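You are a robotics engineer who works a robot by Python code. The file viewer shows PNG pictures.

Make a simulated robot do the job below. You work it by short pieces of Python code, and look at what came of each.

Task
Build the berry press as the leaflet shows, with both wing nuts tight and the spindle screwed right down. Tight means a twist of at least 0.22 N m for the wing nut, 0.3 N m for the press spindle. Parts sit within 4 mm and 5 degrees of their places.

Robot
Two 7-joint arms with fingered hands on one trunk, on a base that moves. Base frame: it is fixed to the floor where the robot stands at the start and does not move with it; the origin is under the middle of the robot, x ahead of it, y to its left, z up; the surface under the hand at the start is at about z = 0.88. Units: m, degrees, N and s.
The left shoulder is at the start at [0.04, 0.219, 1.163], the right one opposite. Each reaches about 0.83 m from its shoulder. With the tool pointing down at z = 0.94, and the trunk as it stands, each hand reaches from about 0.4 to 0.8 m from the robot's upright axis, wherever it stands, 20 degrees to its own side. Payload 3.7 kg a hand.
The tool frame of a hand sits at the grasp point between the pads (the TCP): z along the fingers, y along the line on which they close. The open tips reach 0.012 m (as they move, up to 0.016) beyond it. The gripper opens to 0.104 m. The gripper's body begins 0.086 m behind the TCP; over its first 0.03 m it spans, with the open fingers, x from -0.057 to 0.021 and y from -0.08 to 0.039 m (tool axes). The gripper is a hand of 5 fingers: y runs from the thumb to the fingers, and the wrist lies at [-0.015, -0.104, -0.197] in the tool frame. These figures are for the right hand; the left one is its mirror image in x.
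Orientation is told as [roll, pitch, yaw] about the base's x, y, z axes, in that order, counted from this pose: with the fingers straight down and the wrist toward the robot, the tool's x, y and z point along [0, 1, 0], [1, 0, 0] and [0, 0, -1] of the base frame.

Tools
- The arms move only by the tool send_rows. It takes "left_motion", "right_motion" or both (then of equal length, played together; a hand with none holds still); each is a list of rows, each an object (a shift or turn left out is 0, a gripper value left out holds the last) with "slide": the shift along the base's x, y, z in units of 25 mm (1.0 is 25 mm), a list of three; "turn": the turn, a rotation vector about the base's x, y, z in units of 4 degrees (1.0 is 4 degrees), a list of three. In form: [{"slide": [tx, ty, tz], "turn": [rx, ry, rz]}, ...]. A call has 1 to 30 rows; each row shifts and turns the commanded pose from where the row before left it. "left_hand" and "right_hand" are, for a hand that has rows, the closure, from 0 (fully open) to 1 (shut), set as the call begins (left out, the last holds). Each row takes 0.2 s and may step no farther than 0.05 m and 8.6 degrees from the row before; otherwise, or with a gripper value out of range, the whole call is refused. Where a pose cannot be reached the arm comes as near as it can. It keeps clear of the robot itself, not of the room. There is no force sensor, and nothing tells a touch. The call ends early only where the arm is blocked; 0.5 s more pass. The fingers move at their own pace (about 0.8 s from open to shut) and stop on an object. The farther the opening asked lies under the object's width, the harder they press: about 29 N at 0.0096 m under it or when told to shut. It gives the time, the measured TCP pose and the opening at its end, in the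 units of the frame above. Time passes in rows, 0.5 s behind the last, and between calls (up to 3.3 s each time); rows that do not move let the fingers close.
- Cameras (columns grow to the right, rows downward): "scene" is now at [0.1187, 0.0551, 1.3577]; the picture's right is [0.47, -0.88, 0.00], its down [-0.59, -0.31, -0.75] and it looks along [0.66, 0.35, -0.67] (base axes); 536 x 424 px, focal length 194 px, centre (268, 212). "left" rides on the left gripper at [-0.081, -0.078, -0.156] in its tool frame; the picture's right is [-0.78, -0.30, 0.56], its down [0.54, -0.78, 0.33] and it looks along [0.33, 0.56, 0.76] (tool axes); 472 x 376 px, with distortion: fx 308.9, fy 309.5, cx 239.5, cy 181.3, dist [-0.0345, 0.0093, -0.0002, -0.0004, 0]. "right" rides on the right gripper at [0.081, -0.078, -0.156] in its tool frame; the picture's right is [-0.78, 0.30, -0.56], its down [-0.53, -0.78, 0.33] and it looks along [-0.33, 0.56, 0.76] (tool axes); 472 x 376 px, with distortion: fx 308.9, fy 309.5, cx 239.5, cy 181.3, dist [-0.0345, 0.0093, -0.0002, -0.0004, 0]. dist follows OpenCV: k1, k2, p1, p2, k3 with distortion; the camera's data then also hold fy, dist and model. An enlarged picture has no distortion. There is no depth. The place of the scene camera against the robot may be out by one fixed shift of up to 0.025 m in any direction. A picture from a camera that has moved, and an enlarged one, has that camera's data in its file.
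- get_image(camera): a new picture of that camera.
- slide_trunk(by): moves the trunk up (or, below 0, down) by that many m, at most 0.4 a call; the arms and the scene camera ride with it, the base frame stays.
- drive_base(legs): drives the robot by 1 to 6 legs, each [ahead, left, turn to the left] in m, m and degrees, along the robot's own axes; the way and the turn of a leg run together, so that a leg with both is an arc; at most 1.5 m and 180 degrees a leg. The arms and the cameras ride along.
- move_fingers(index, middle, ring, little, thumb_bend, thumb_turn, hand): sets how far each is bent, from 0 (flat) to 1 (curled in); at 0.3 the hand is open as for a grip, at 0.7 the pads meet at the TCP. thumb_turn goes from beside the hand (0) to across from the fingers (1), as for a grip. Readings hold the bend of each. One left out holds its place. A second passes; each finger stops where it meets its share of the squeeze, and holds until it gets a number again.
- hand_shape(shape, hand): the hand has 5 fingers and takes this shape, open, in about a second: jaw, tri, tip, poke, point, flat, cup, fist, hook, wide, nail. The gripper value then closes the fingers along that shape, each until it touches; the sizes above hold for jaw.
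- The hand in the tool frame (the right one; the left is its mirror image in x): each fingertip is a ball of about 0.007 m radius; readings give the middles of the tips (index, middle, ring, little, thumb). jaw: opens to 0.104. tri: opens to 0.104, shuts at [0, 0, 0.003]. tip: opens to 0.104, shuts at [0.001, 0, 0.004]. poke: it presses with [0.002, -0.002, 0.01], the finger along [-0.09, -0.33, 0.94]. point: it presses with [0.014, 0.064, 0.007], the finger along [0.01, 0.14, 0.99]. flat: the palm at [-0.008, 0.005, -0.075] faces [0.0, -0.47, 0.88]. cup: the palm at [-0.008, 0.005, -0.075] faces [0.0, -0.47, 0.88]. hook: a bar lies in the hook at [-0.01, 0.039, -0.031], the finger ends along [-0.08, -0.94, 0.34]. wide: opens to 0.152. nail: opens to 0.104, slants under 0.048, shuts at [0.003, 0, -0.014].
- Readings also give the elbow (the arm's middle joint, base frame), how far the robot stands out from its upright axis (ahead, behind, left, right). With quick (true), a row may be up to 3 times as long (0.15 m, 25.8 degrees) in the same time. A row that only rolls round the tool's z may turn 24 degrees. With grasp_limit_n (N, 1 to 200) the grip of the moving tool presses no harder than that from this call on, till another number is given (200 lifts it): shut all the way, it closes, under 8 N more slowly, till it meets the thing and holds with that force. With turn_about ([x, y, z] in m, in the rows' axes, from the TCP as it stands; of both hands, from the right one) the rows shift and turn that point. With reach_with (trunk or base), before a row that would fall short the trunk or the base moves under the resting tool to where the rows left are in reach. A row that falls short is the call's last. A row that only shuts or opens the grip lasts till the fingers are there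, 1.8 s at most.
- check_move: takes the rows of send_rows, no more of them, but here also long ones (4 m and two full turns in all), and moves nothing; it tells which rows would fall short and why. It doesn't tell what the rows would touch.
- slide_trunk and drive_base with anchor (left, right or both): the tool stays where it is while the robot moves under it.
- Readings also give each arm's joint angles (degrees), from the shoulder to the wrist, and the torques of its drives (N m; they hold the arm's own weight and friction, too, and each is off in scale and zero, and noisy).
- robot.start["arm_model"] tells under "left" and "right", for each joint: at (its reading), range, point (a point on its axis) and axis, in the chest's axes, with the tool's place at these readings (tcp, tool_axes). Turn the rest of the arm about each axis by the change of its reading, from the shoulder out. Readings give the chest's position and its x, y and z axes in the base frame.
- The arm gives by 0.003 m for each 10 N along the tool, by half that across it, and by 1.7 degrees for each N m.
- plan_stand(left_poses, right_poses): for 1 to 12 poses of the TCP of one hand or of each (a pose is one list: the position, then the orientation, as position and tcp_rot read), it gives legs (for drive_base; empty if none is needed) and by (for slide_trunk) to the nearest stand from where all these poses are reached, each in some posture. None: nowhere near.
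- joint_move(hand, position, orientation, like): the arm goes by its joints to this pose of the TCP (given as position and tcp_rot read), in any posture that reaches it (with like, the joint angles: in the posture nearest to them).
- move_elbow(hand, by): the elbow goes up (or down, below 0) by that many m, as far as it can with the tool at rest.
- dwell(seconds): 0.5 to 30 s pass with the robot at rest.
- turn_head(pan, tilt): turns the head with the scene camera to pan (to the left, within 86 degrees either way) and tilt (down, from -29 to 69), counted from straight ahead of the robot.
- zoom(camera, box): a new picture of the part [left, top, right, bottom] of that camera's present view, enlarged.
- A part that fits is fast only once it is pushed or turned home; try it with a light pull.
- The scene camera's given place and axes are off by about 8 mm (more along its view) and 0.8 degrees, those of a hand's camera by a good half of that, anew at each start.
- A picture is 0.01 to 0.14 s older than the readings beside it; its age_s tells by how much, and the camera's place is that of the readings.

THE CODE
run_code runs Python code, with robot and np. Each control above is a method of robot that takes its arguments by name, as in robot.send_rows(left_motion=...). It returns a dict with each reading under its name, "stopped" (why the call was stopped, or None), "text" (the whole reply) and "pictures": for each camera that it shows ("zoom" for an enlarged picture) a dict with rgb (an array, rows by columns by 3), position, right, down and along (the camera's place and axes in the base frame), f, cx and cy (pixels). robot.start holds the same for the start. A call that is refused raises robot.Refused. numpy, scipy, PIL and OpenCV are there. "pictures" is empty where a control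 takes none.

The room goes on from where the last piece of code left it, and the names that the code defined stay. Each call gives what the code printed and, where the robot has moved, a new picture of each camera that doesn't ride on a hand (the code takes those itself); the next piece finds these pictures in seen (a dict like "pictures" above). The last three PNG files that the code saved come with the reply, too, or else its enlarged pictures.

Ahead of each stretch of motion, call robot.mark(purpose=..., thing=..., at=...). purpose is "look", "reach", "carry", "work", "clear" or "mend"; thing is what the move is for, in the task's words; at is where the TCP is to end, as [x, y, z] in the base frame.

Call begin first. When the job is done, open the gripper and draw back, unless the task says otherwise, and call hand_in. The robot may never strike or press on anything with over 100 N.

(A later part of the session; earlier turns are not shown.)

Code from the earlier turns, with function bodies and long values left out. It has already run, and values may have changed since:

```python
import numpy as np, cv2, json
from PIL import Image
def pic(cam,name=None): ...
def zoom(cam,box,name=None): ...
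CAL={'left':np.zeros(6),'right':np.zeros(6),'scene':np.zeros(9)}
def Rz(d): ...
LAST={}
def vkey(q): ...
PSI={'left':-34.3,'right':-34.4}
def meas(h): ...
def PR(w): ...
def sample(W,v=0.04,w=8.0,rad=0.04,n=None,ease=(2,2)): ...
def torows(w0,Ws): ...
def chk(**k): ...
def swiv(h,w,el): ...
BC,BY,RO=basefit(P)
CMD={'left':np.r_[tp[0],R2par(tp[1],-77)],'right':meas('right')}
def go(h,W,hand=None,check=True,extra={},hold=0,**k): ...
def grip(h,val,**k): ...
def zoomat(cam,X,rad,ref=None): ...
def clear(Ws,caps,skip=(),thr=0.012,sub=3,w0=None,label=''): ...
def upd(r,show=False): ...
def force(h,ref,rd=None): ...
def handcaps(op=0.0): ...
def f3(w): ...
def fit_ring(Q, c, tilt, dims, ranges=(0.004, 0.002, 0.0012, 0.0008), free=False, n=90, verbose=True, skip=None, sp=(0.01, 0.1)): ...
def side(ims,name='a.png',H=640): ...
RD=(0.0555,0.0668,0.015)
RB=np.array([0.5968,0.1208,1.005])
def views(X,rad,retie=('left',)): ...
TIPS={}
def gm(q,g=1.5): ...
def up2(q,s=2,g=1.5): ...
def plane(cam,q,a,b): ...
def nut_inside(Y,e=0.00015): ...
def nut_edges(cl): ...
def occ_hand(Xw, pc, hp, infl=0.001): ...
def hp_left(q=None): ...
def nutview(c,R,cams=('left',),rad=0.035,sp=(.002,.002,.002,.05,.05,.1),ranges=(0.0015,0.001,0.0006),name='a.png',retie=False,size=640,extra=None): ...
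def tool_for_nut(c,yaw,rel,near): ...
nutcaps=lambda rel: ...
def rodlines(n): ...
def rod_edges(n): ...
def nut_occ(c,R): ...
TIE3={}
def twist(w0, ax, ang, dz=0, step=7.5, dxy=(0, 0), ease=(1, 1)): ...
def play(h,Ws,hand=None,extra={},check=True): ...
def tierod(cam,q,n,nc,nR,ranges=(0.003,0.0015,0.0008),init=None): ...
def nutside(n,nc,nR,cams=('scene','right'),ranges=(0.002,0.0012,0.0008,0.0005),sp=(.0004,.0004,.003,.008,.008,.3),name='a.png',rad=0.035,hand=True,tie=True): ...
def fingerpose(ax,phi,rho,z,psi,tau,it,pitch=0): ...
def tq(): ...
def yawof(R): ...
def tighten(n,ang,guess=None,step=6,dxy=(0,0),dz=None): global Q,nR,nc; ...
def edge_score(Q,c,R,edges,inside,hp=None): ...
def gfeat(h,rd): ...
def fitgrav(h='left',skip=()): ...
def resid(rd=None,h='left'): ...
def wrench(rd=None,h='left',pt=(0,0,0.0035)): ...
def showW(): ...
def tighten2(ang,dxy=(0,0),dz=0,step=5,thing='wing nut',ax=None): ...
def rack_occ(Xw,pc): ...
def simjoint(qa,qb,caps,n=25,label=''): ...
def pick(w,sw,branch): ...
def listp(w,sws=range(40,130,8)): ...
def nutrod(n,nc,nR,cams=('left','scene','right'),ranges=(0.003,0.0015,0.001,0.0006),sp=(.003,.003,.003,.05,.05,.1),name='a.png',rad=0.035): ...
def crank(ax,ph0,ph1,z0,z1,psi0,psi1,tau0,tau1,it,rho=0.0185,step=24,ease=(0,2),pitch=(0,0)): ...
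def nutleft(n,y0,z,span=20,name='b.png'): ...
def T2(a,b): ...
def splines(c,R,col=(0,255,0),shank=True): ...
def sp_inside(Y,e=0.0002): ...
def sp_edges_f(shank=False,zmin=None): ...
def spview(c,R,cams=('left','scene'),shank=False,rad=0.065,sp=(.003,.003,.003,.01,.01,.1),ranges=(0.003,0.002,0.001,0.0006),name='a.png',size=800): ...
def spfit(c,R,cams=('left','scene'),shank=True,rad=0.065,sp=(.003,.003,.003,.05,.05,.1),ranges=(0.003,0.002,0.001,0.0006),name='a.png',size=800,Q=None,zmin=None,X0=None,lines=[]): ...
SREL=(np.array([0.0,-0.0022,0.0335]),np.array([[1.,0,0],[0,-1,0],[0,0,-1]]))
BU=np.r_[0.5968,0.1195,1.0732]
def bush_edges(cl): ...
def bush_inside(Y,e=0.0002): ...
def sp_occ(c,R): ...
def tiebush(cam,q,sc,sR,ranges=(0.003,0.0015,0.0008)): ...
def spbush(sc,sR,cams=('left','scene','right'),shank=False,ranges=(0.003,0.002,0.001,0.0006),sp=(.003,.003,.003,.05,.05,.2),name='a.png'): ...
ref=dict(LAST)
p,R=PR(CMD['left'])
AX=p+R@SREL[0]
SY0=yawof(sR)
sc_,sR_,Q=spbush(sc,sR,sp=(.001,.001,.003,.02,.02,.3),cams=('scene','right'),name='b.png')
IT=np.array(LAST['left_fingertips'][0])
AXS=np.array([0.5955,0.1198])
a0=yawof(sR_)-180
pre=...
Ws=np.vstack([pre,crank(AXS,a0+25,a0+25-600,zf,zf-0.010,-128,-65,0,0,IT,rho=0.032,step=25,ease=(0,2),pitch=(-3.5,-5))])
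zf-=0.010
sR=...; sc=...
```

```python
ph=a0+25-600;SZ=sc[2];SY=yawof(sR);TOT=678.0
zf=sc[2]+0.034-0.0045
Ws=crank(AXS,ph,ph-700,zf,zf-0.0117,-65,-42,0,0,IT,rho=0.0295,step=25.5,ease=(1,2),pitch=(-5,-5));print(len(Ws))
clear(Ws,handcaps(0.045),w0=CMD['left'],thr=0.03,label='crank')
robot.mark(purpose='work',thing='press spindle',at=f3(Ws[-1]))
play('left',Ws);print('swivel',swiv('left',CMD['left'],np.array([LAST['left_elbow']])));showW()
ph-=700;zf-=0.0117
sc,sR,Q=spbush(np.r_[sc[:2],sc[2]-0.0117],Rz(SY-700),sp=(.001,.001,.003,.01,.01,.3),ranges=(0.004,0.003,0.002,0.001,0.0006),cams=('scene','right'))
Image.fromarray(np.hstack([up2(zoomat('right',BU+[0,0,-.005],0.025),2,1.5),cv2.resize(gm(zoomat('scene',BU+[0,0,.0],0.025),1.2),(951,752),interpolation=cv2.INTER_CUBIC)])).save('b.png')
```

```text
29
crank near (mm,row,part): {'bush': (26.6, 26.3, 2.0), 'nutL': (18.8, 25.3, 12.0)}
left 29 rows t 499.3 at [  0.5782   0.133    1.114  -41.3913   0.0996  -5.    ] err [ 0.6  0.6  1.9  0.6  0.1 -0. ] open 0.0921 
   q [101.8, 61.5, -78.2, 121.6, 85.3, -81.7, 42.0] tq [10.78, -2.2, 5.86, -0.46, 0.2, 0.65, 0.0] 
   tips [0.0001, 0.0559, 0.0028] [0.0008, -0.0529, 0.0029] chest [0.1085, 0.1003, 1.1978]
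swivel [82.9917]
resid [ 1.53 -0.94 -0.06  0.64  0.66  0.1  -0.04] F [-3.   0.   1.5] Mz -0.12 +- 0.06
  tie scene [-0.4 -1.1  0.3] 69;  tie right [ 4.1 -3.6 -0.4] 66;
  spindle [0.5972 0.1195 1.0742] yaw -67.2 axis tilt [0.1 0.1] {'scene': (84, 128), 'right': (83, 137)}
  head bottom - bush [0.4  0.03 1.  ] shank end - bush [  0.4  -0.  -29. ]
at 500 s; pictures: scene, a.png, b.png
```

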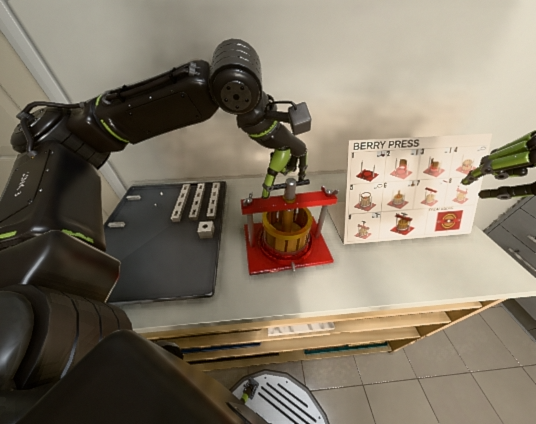

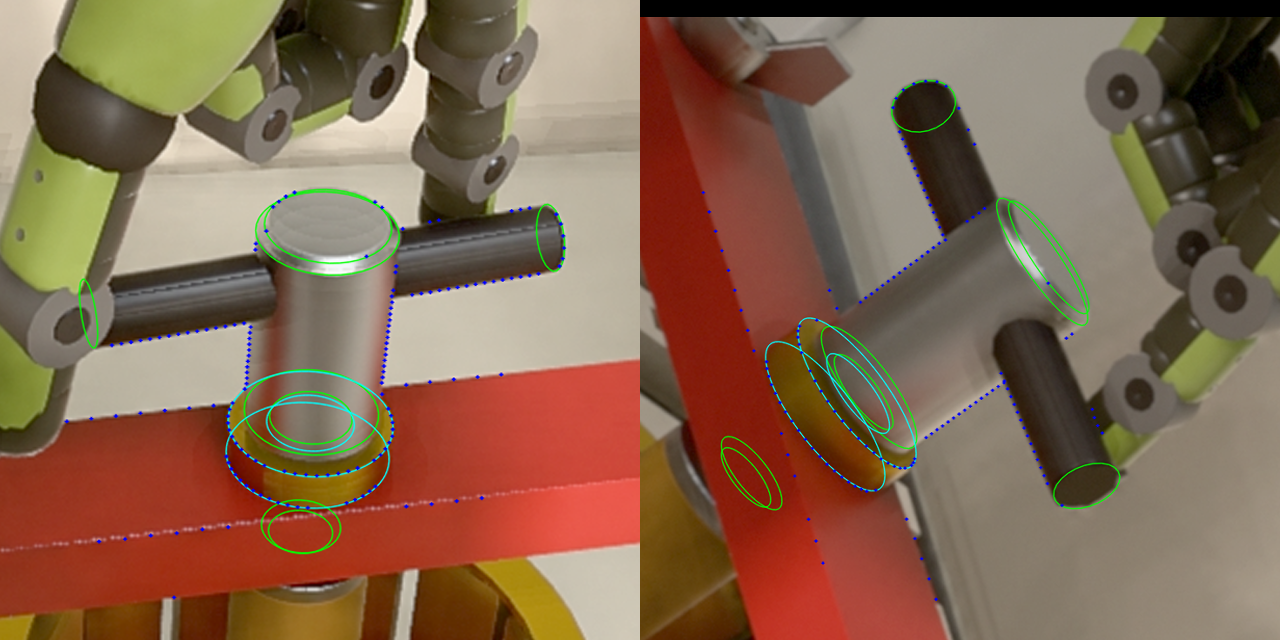

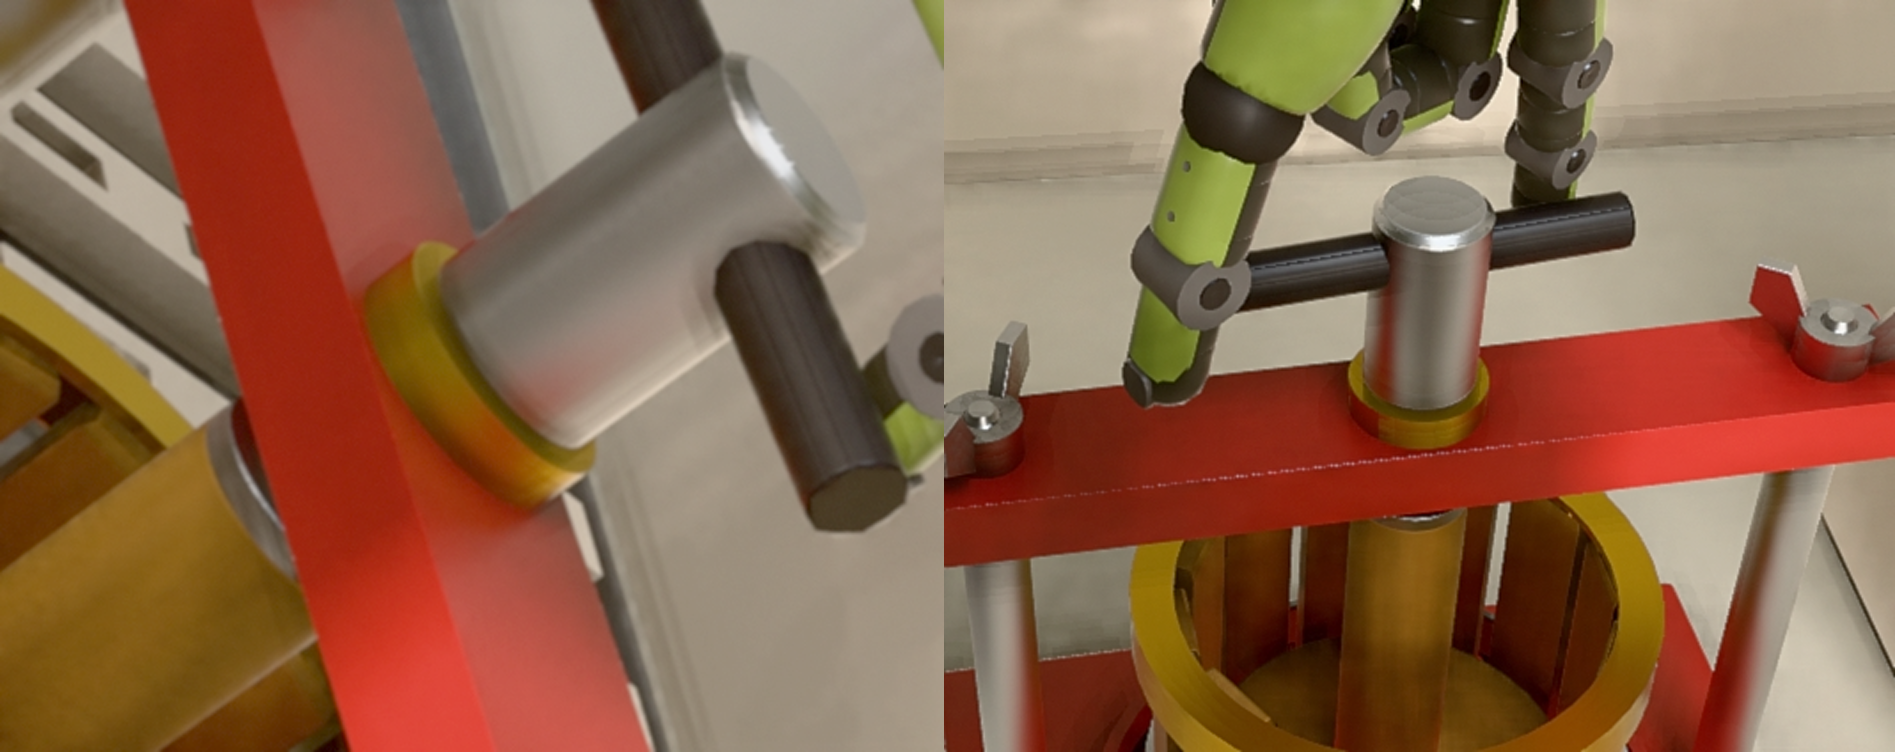

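```python
HY=yawof(sR)
GP=np.r_[AXS+[0.0003,-0.0003],sc[2]+0.0323,HY+29,0,0];w0=CMD['left'].copy()
print(chk(left_motion=torows(w0,[GP]+list(twist(GP,GP[:3],-160,step=10))))[:200])
robot.mark(purpose='work',thing='press spindle',at=f3(GP))
go('left',[GP],v=0.009,w=7,ease=(0,0))
grip('left',1-0.054/0.104,grasp_limit_n=26);showW()
def sptight(ang,dxy=(0,0),step=6,follow=1.0,cams=('left','scene','right')):
    global sc,sR,Q,TOT
    y0=yawof(sR);tighten2(ang,dxy=dxy,dz=ang*follow/360*0.006,step=step,thing='press spindle')
    Qs={k:zoomat(k,BU+[0,0,0.025],0.06) for k in ('scene','right')}
    for k in Qs: CAL[vkey(Qs[k])]=np.r_[TIE3[(k,'B')],0,0,0]
    best=[(edge_score(Qs,sc+[0,0,(y-y0)/360*0.006],Rz(y),sp_edges_f(False),sp_inside,hp_left()),y) for y in np.arange(y0+ang-6,y0+4,1.5)];y=max(best)[1]
    sc,sR,Q=spbush(np.r_[sc[:2],sc[2]+(y-y0)/360*0.006],Rz(y),sp=(.001,.001,.003,.01,.01,.1),ranges=(0.002,0.001,0.0006),cams=cams)
    dy=(yawof(sR)-y0+180)%360-180;TOT-=dy;print('spindle turned %.1f total %.0f hand-handle %.1f'%(dy,TOT,(CMD['left'][3]-yawof(sR)+90)%180-90))
TOT=1378.4
sptight(-62)
```

```text
every row is in reach
left fingertips at the last pose, as now bent (base frame): [[0.543, 0.136, 1.106], [0.596, 0.11, 1.157], [0.594, 0.093, 1.164], [0.593, 0.082, 1.171], [0.646, 0.103, 1.105]]
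left 3 rows t 500.6 at [  0.5956   0.1193   1.1091 -38.2997  -0.1      0.2   ] err mm/deg [-0.2 -0.2  2.6 -0.1 -0.1  0.2] open 0.0912 
   q [99.9, 61.1, -78.8, 122.3, 78.1, -78.0, 46.6] el [0.476, 0.4761, 1.2298] tq [10.09, -0.89, 5.62, -1.33, -0.62, 0.59, 0.11]
t 502.2 open 0.0539 tips [[0.0002, 0.0339, 0.0043], [0.009, -0.0036, -0.0467], [0.0245, -0.0071, -0.0559], [0.036, -0.0085, -0.0624], [-0.0004, -0.0352, 0.0027]] err [-0.2 -0.3  2.3 -0.1 -0.1  0.2]
resid [ 1.4  -0.1  -0.32 -0.09  0.04 -0.05  0.02] F [-0.3  0.4  0.5] Mz 0.03 +- 0.06
left 12 rows t 505.0 at [  0.5954   0.1188   1.1085 -99.2     -0.       0.3   ] err [-0.4 -0.7  3.   1.  -0.   0.3] open 0.0554 
   q [90.2, 58.1, -70.7, 100.5, 114.2, -77.8, -33.0] tq [12.56, -0.3, 5.95, 0.56, 0.42, 0.61, -0.22] 
   tips [0.0014, 0.0351, 0.0034] [-0.0033, -0.0348, 0.0036] chest [0.1061, 0.1011, 1.2015]
resid [ 1.34 -0.42 -0.44  0.64 -0.03 -0.03 -0.26] F [ 0.3 -0.3 -0.2] Mz -0.32 +- 0.06
  tie left [ 2.2 -1.2 -4.4] 84;  tie scene [-0.4 -1.2  0.3] 69;  tie right [ 4.2 -3.6 -0.4] 61;
  spindle [0.5971 0.1193 1.0732] yaw -115.3 axis tilt [-0.   0.2] {'left': (65, 105), 'scene': (78, 116), 'right': (38, 58)}
  head bottom - bush [ 0.3  -0.2   0.03] shank end - bush [  0.3  -0.3 -30. ]
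spindle turned -48.1 total 1427 hand-handle 15.1
at 505 s; pictures: scene, a.png
```

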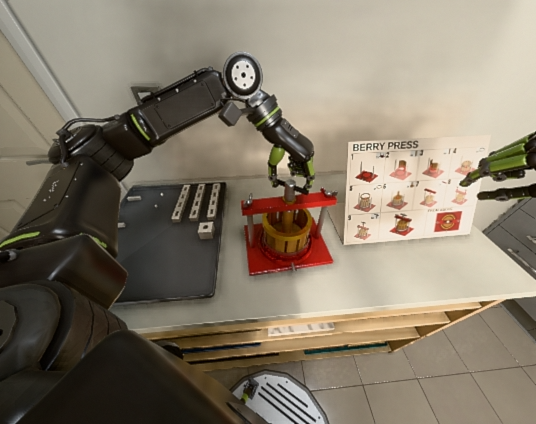

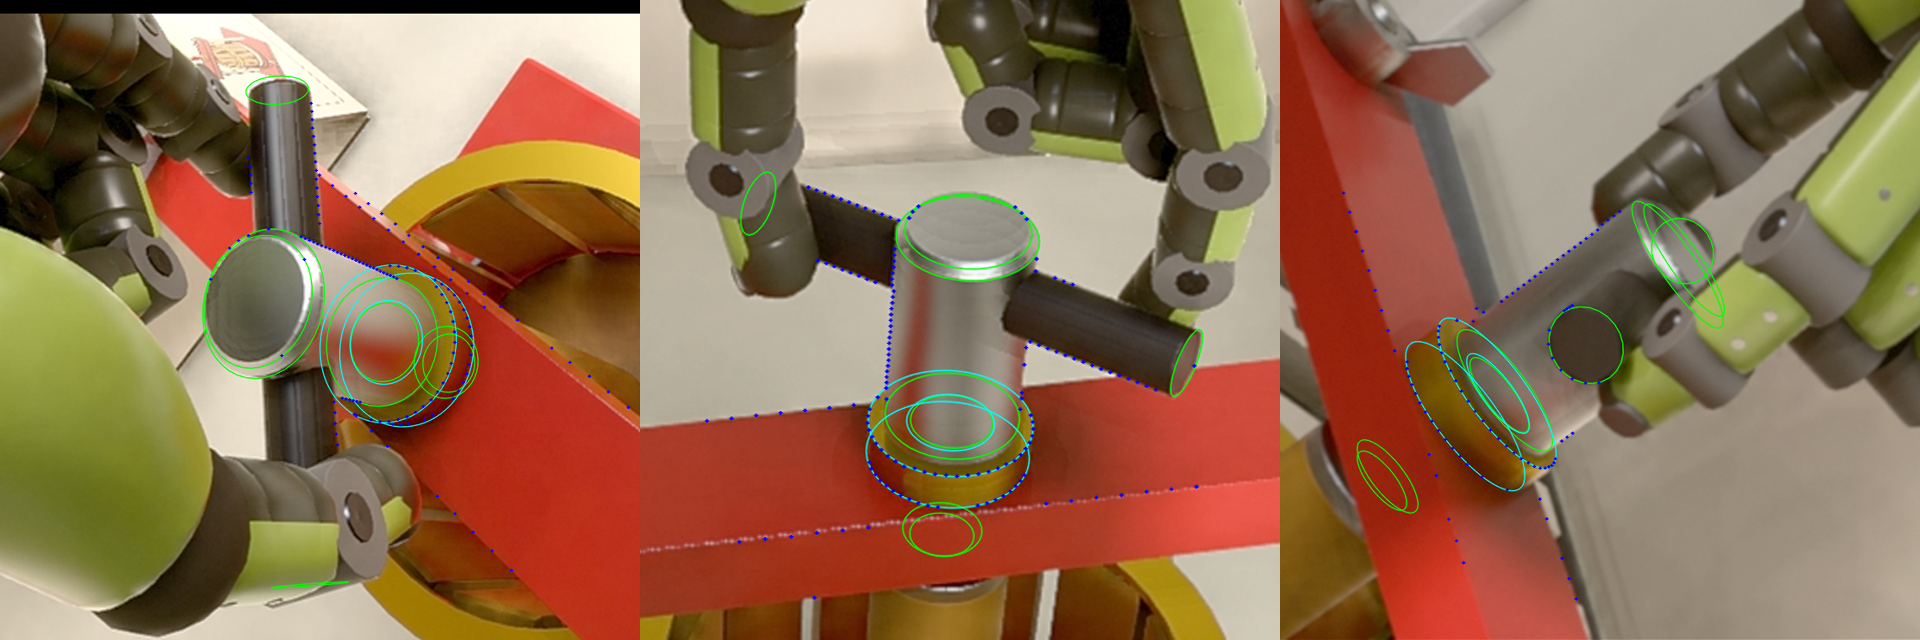

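```python
sptight(-14,step=4,follow=0.5)
```

```text
left 5 rows t 506.5 at [   0.5975    0.1186    1.1083 -112.9005    0.1       0.3   ] err [ 1.7 -0.9  2.9  1.3  0.1  0.3] open 0.0524 
   q [89.6, 54.4, -70.2, 94.2, 119.4, -84.5, -47.5] tq [11.96, -0.7, 5.42, 1.3, 1.21, -0.32, -0.3] 
   tips [0.0016, 0.0341, 0.0045] [-0.0072, -0.0312, 0.0027] chest [0.1073, 0.1001, 1.2026]
resid [-0.06 -0.91 -0.89  1.18  0.6  -0.85 -0.34] F [-2.9  1.2 -1. ] Mz -0.57 +- 0.06
  tie left [-0.1  3.4 -4.7] 42;  tie scene [-0.5 -1.2  0.2] 68;  tie right [ 4.1 -3.6 -0.4] 61;
  spindle [0.5971 0.1195 1.0733] yaw -124.5 axis tilt [ 0.1 -0. ] {'left': (33, 69), 'scene': (77, 115), 'right': (37, 64)}
  head bottom - bush [ 0.31 -0.04  0.11] shank end - bush [  0.3  -0.  -29.9]
spindle turned -9.2 total 1436 hand-handle 10.3
at 506 s; pictures: scene, a.png
```

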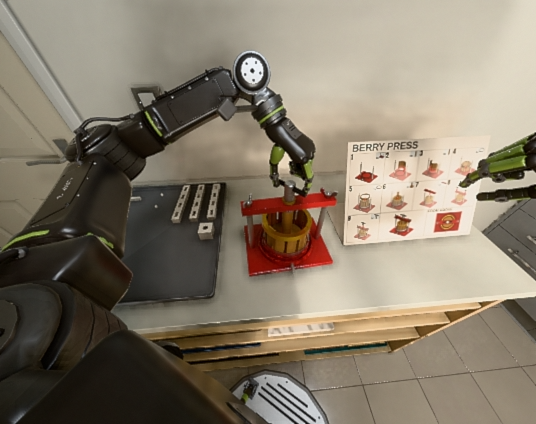

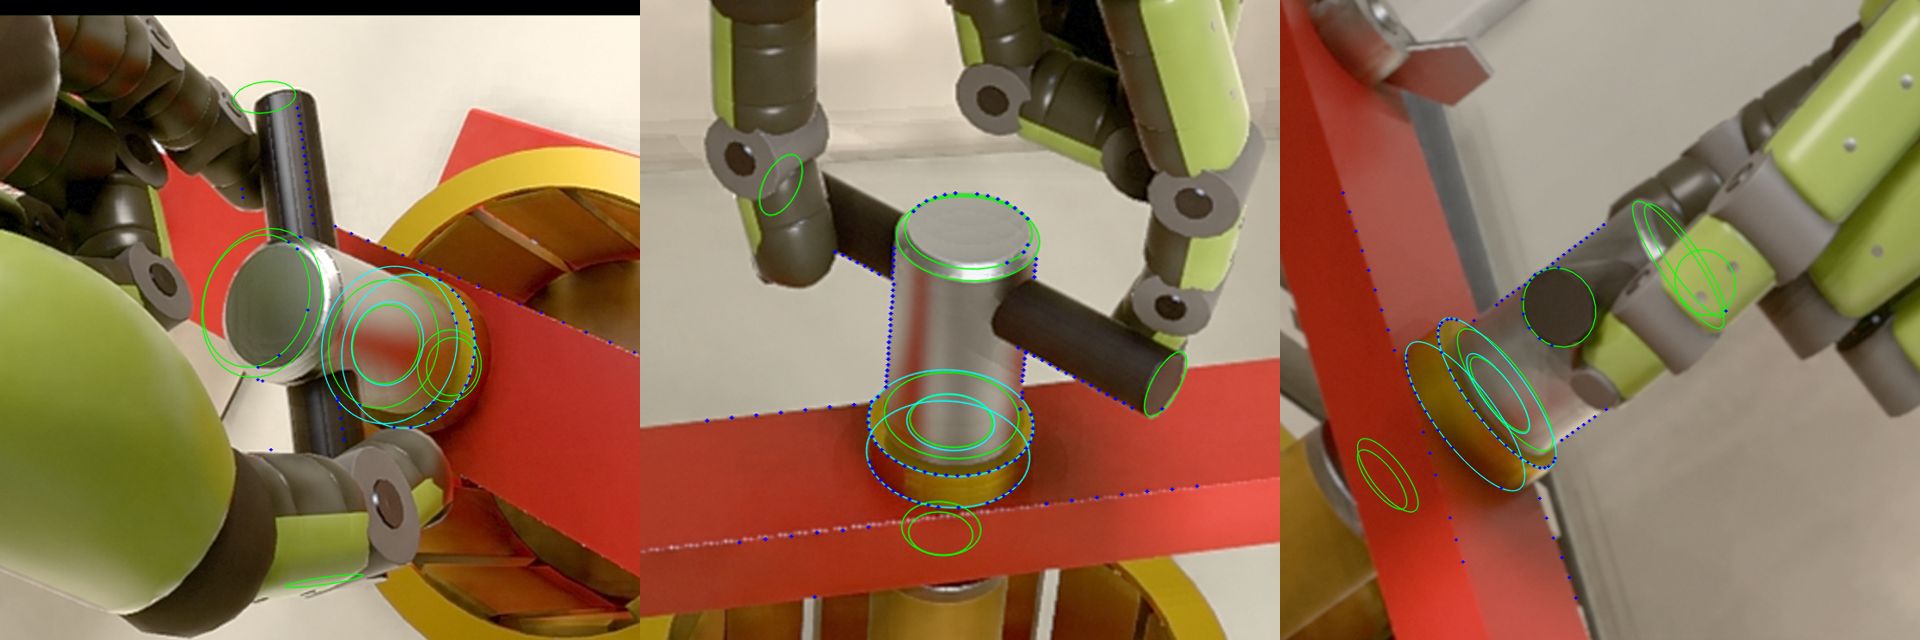

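```python
upd(robot.dwell(seconds=0.5));showW();print(LAST['left_fingertips'][0],LAST['left_fingertips'][4],np.round((meas('left')-CMD['left'])*[1e3,1e3,1e3,1,1,1],1))
sc,sR,Q=spbush(sc,sR,sp=(.001,.001,.003,.01,.01,.1),ranges=(0.002,0.001,0.0006),cams=('scene','right'))
```

```text
resid [ 0.84 -0.3  -0.74  1.49  0.82 -0.95 -0.25] F [-3.8  2.   0.3] Mz -0.52 +- 0.06
[0.0016, 0.0341, 0.0045] [-0.0078, -0.0335, 0.0031] [ 1.5 -1.1  3.   1.3  0.1  0.3]
  tie scene [-0.5 -1.2  0.2] 68;  tie right [ 4.2 -3.7 -0.4] 62;
  spindle [0.5972 0.1196 1.073 ] yaw -124.9 axis tilt [ 0.6 -0.1] {'scene': (83, 117), 'right': (43, 69)}
  head bottom - bush [ 0.42  0.14 -0.16] shank end - bush [  0.1   0.2 -30.2]
at 507 s; pictures: scene, a.png
```

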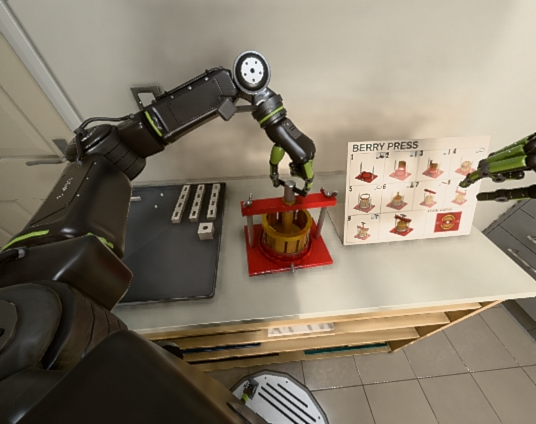

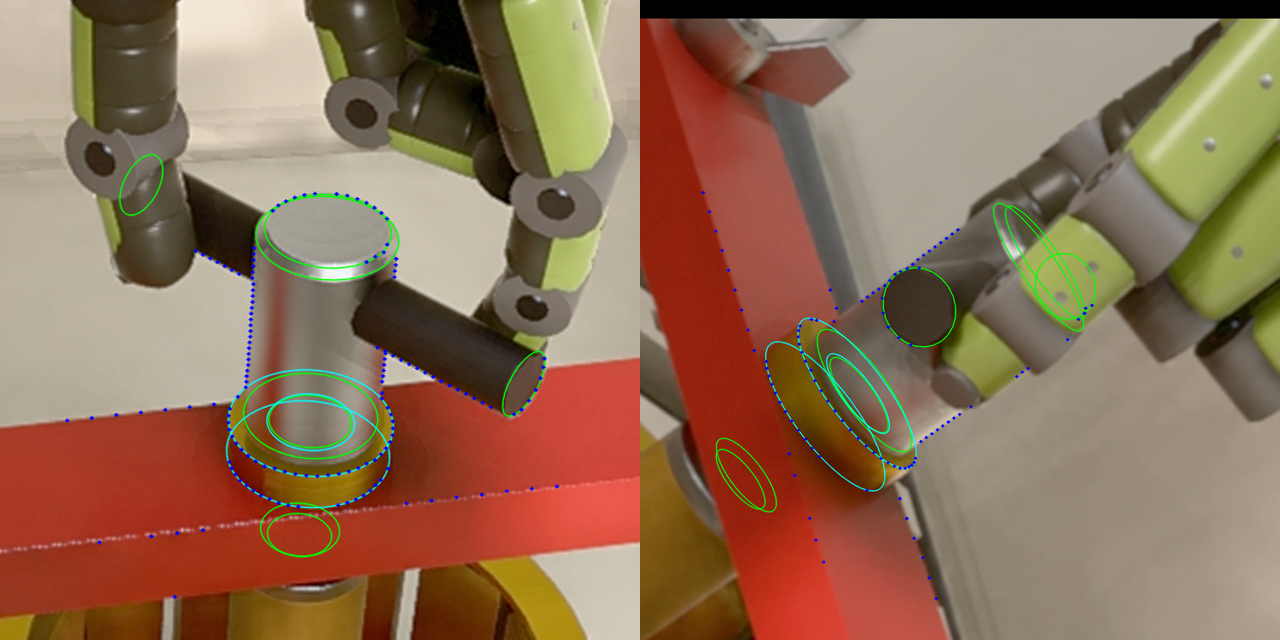

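```python
w0=CMD['left'].copy();SYF=yawof(sR)
w1=w0+[0,0,0,20,0,0];w2=w1+[0,0,0.06,0,0,0];w3=np.r_[0.53,0.27,1.21,-75,0,0]
Ws=np.vstack([twist(w0,w0[:3],20,step=7,ease=(0,0)),sample([w1,w2],v=0.02,ease=(1,0))])
W2=sample([w2,w3],v=0.03,w=7,ease=(0,2))
clear(Ws,handcaps(0.027),w0=w0,thr=0.02,label='lift');clear(W2,handcaps(0.052),w0=w2,thr=0.04,label='back')
print(chk(left_motion=torows(w0,list(Ws)+list(W2)))[:120])
robot.mark(purpose='clear',thing='press spindle',at=f3(w3))
play('left',Ws)
rows=torows(CMD['left'],W2);zero=[{'slide':[0,0,0],'turn':[0,0,0]}]*len(rows)
r=upd(robot.send_rows(left_motion=rows,right_motion=zero,left_hand=0.0,right_hand=0.0));CMD['left']=W2[-1].copy();PSI['left']=CMD['left'][3]
print(r.get('stopped'),np.round(meas('left'),3),LAST['left_opening'],np.round(meas('right'),3),LAST['right_opening'])
sc,sR,Q=spbush(sc,sR,sp=(.001,.001,.003,.01,.01,.1),ranges=(0.002,0.001,0.0006),cams=('scene','right'),name='b.png');print('was',SYF)
X=np.r_[BC[:2],1.0];qa_=zoomat('scene',X,0.15);qb_=zoomat('left',X,0.15)
side([gm(qa_,1.2),gm(qb_,1.2)],'a.png',740)
```

```text
lift near (mm,row,part): {}
back near (mm,row,part): {}
every row is in reach
left fingertips at the last pose, as now bent (base frame): [[0.54, 0.238, 1.208], [0.537, 0.276, 
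left 7 rows t 508.8 at [  0.5952   0.1187   1.1668 -94.      -0.      -0.1   ] err [-0.6 -0.8  1.4  0.2 -0.  -0.1] open 0.0529 
   q [98.8, 56.3, -70.4, 98.1, 115.5, -82.3, -24.7] tq [11.81, -0.24, 5.89, 0.09, 0.33, 0.74, 0.02] 
   tips [-0.0004, 0.0348, 0.004] [0.0002, -0.0357, 0.0036] chest [0.1069, 0.1015, 1.1993]
None [  0.53    0.27    1.212 -74.5    -0.2    -0.   ] 0.0898 [ 0.542 -0.197  1.171 65.89  17.944 27.757] 0.1037
  tie scene [-0.5 -1.3  0.2] 71;  tie right [ 3.5 -2.8  0.7] 67;
  spindle [0.5971 0.1195 1.0733] yaw -124.8 axis tilt [0.1 0.1] {'scene': (95, 142), 'right': (74, 111)}
  head bottom - bush [0.33 0.01 0.08] shank end - bush [  0.3  -0.1 -29.9]
was -124.89609382012858
at 517 s; pictures: scene, b.png, a.png
```

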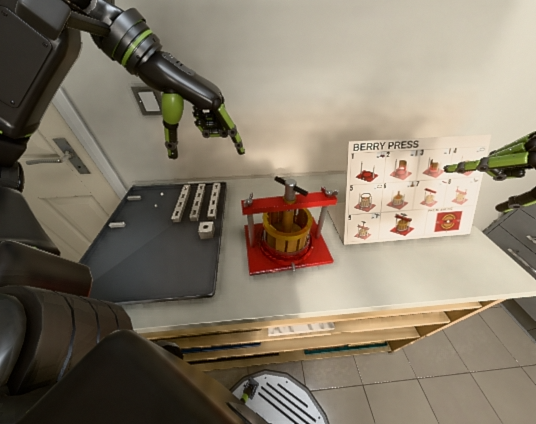

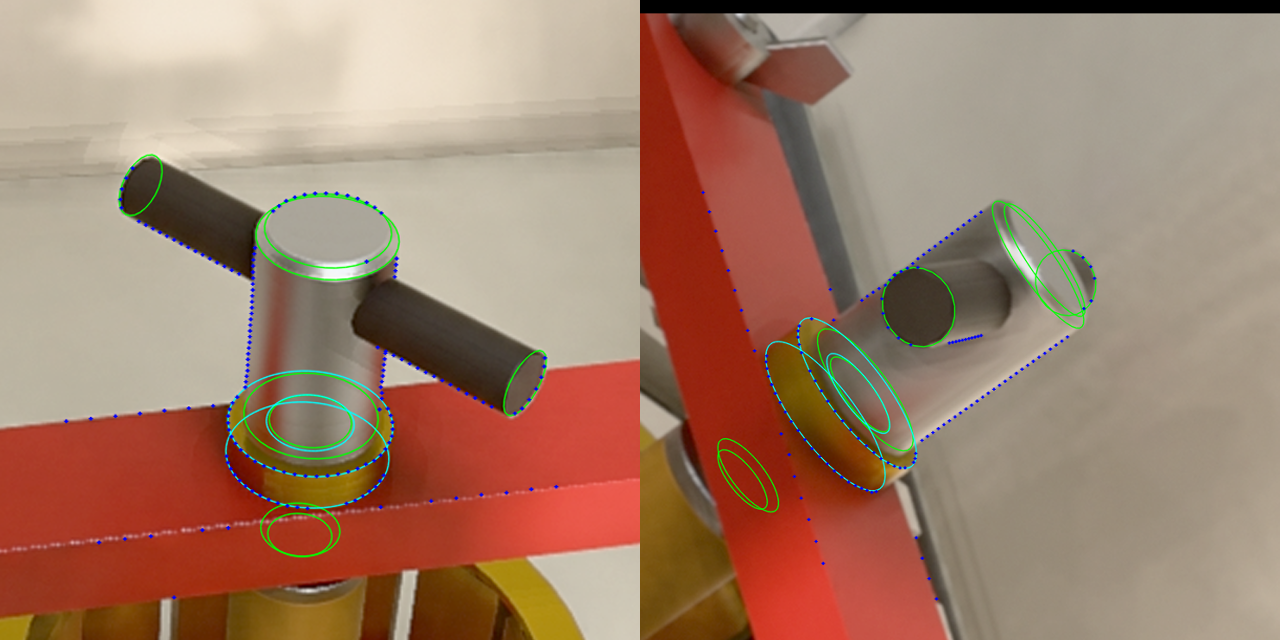

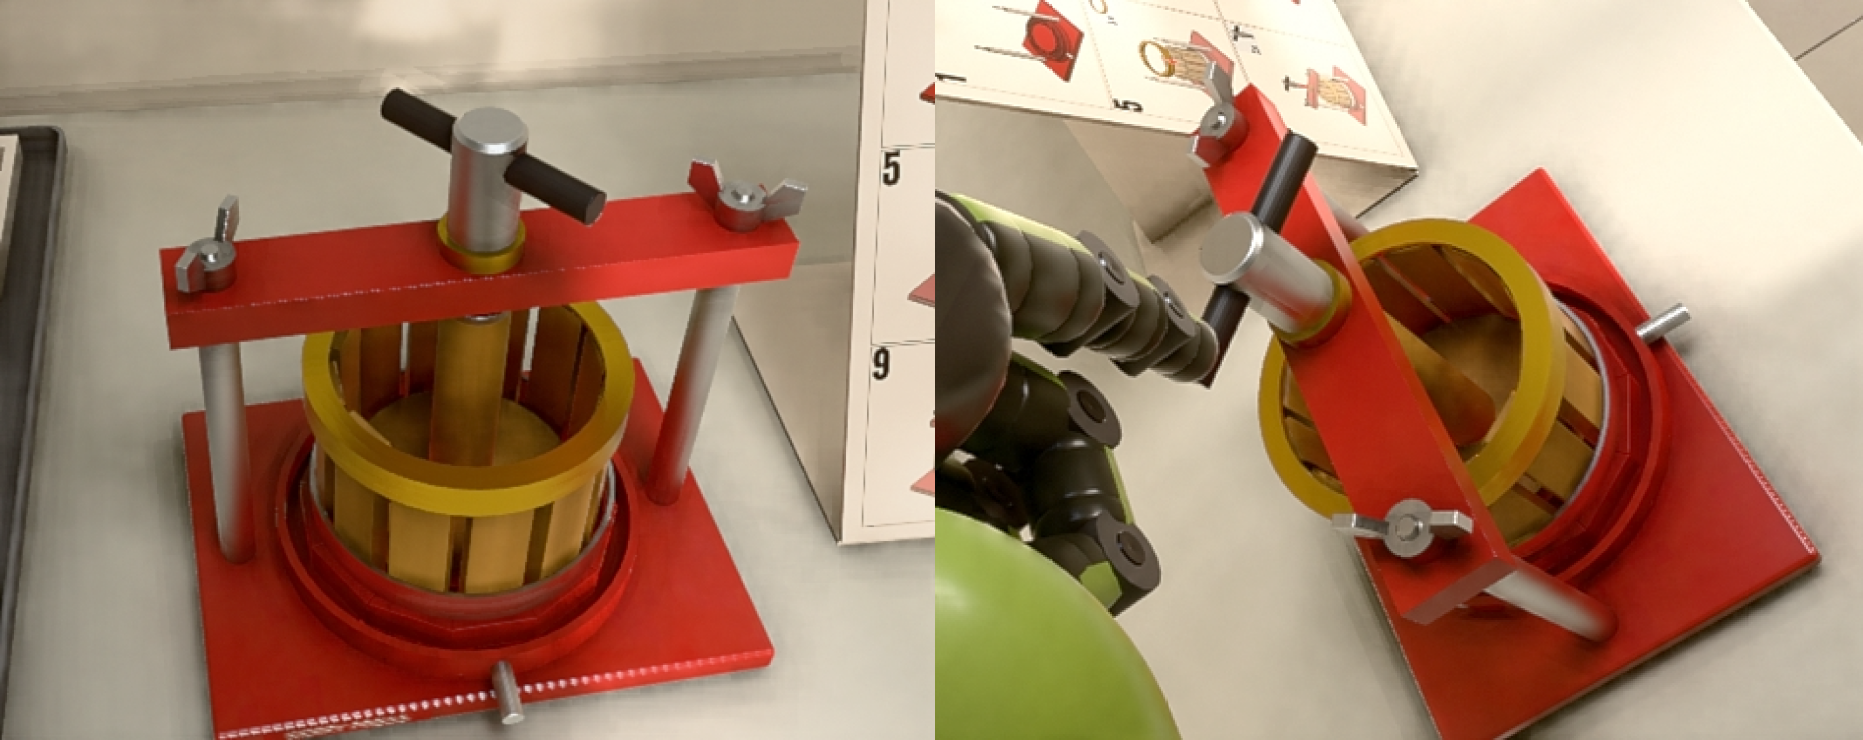

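```python
_=nutside('L',np.r_[TIPS['L'][:2],1.0653],Rz(-193.5),name='a.png');_=nutside('R',np.r_[TIPS['R'][:2],1.0653],Rz(-107.8),name='a.png')
Qf=views(np.r_[BC[:2],0.98],0.11,retie=('left',))
x,_=fit_ring(Qf,RB,[0,0],RD,ranges=(0.002,0.001,0.001))
L=zoom('scene',[376,200,436,247]);T=zoom('scene',[60,165,250,315])
side([L['rgb'],gm(Qf['scene'],1.2),gm(T,1.4)],'a.png',500)
side([gm(Qf['left'],1.3),gm(Qf['right'],1.5)],'b.png',740)
print(LAST['left_fingertips'],LAST['left_bend'],LAST['left_joint angles'])
```

```text
tie scene [ 2.  -0.5 -1.3] 54;  tie right [ 3.4 -3.3  1. ] 31;
  nut [0.5665 0.2146 1.0654] yaw 166.6 axis tilt [-0.2 -0.4] {'scene': (110, 156), 'right': (127, 169)}
  nut bottom - rod tip (mm) [ -0.49  -0.41 -12.78]
  tie scene [-0.2 -0.9  0.6] 23;  tie right [ 3.  -1.9  1.3] 42;
  nut [0.6266 0.0246 1.0654] yaw -108.0 axis tilt [-0.3  0.2] {'scene': (97, 156), 'right': (113, 137)}
  nut bottom - rod tip (mm) [ -0.76  -0.1  -12.34]
 ring [0.5988 0.1202 1.0054] tilt [-0.01 -0.  ] dims [55.5 66.8 15. ] {'lob': (21, 28, 0.02), 'lit': (15, 22, -0.04), 'lot': (35, 38, -0.0)}
 tie left [1.2 0.5 0.3]
 ring [0.5968 0.1209 1.005 ] tilt [ 0.   -0.04] dims [55.5 66.8 15. ] {'lob': (21, 28, -0.05), 'lit': (15, 22, -0.11), 'lib': (5, 25, 0.7), 'lot': (35, 38, 0.02), 'sob': (32, 35, 0.18), 'sit': (34, 34, 0.02), 'sib': (5, 12, 0.26), 'sot': (16, 20, -0.22), 'rob': (12, 37, 0.29), 'rit': (12, 35, -0.42), 'rib': (2, 11, 0.54), 'rot': (14, 27, 0.01)}
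[[0.0014, 0.0578, 0.0019], [0.0087, -0.004, -0.0463], [0.0246, -0.0069, -0.0555], [0.0359, -0.0071, -0.0613], [-0.0002, -0.06, 0.0004]] [0.32, 0.93, 0.95, 0.96, 0.35, 0.97] [104.8, 83.2, -61.4, 113.4, 120.8, -91.9, -11.2]
at 535 s; pictures: a.png, b.png
```

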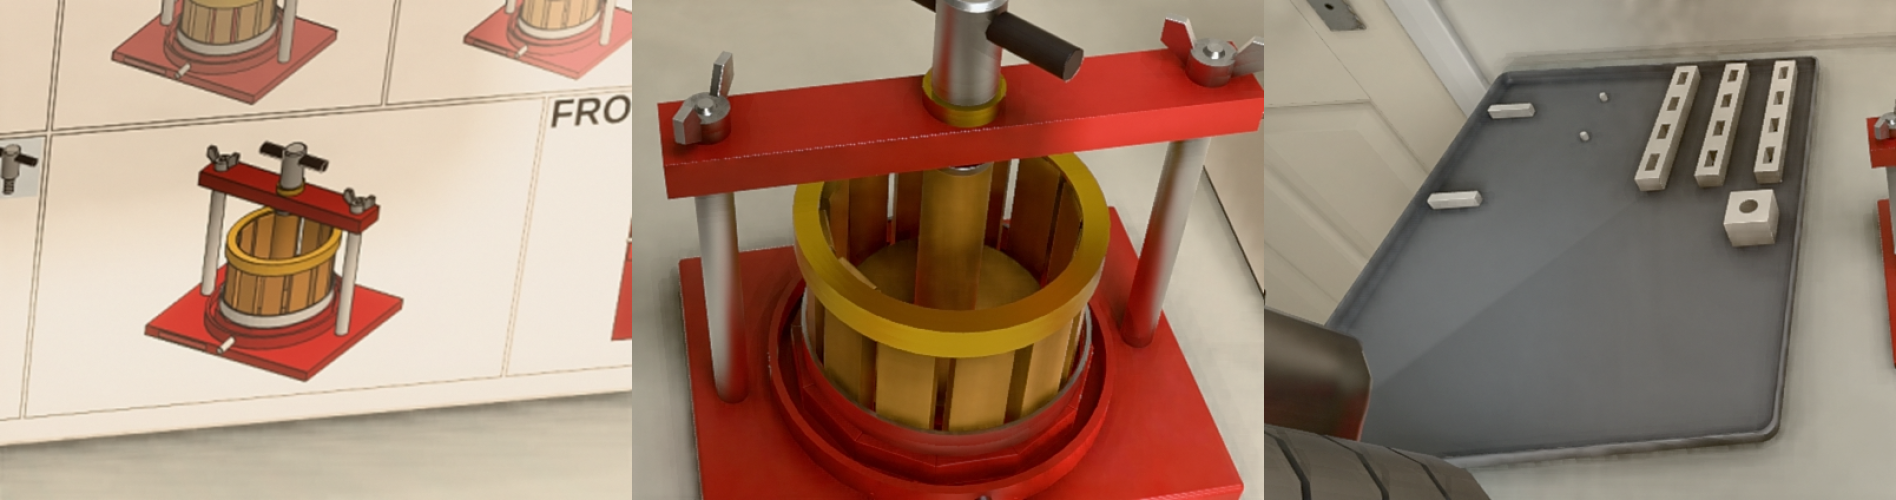

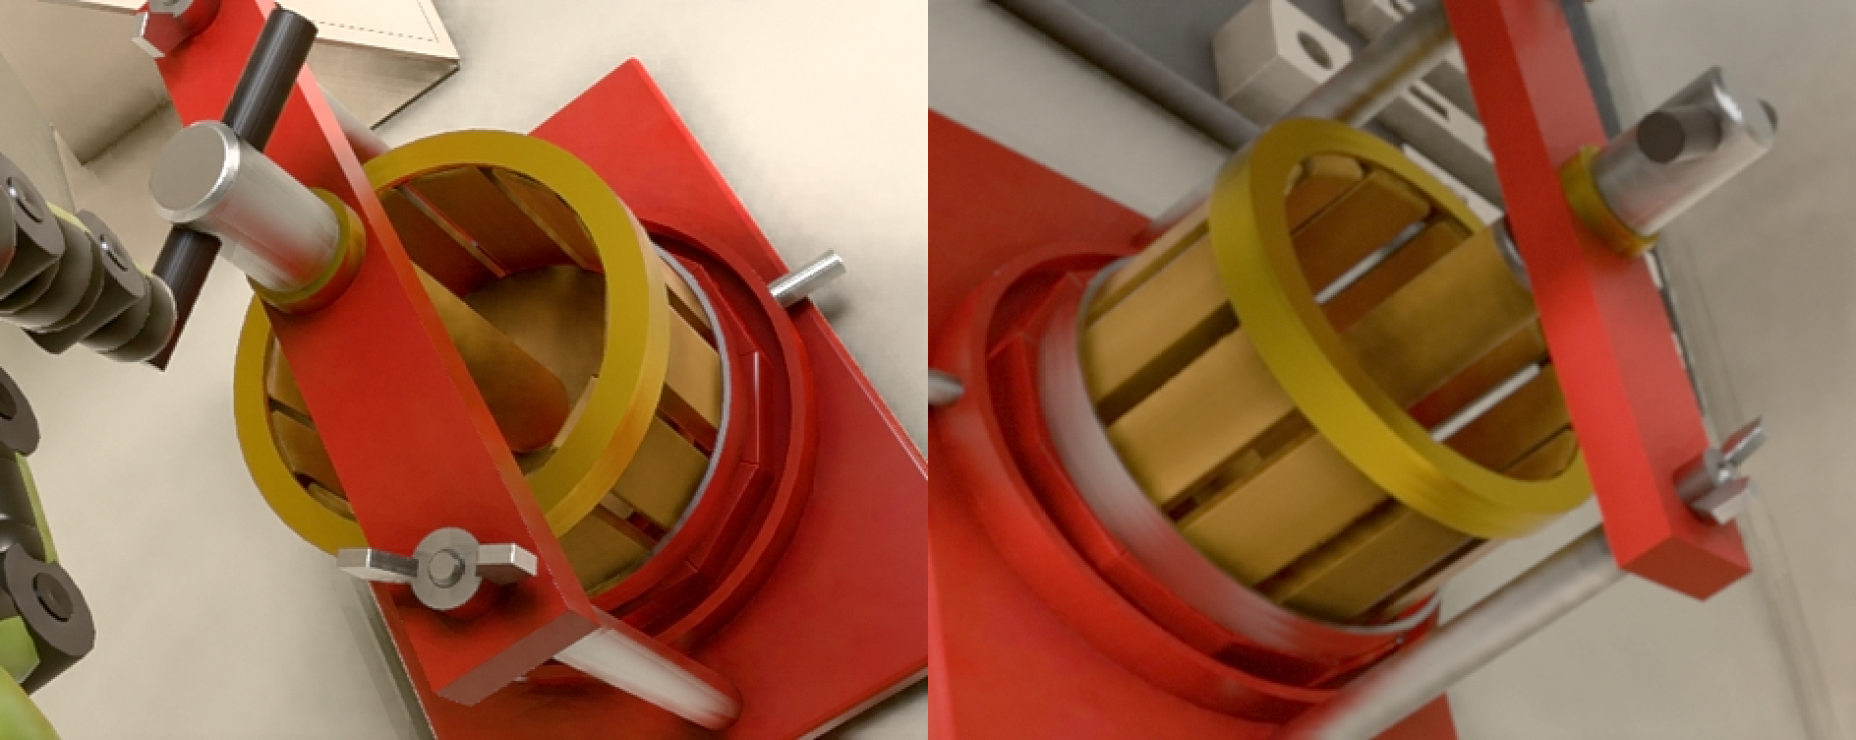

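```python
A_=[pic('left') for i in range(2)];B_=[zoom('scene',[230,170,345,280]) for i in range(2)];C_=[pic('scene') for i in range(2)];D_=[pic('right') for i in range(2)]
print([np.round(a['position'],4) for a in A_],[np.round(a['position'],4) for a in D_])
df=lambda P_:np.clip(np.abs(cv2.GaussianBlur(P_[0]['rgb'].astype(float),(0,0),1)-cv2.GaussianBlur(P_[1]['rgb'].astype(float),(0,0),1))*8,0,255).astype(np.uint8)
side([df(A_),df(B_),df(C_),df(D_)],'a.png',376)
r=upd(robot.dwell(seconds=0.5));print(LAST['clock'],np.round(meas('left'),4),LAST['left_opening'],LAST['left_joint angles'],LAST['right_opening'],LAST['right_joint angles'])
```

```text
[array([0.4304, 0.3235, 1.3677]), array([0.4304, 0.3235, 1.3677])] [array([ 0.3857, -0.281 ,  1.2434]), array([ 0.3857, -0.281 ,  1.2434])]
542.9 [  0.5297   0.2696   1.2118 -74.5002  -0.1     -0.1   ] 0.0898 [104.8, 83.1, -61.4, 113.4, 120.8, -91.9, -11.2] 0.1037 [91.3, 51.5, -74.1, 89.4, 136.6, -57.4, -68.4]
at 543 s; pictures: scene, a.png
```

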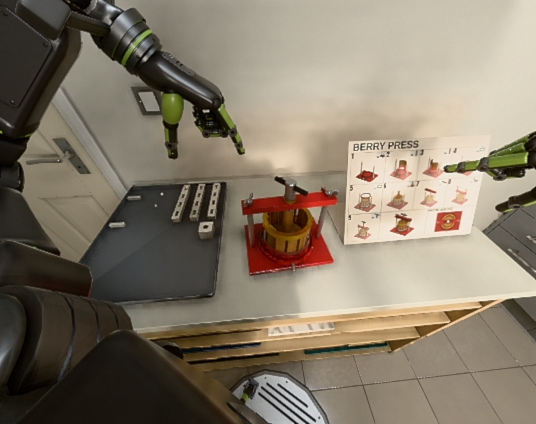

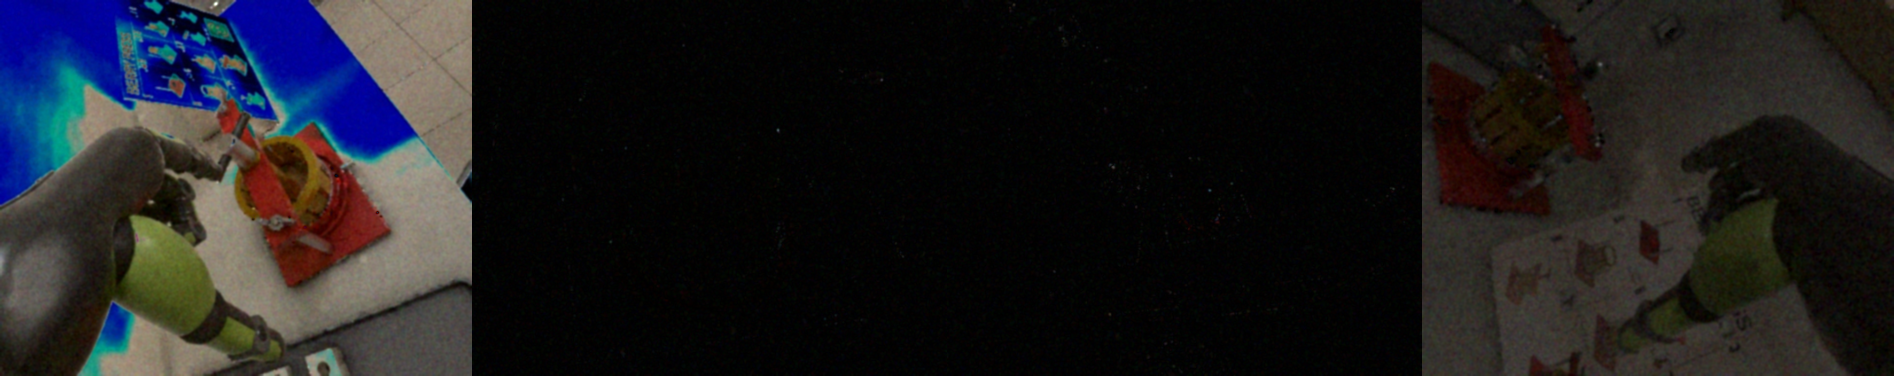

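Request:
hand_in()

```text
Handed in.
```

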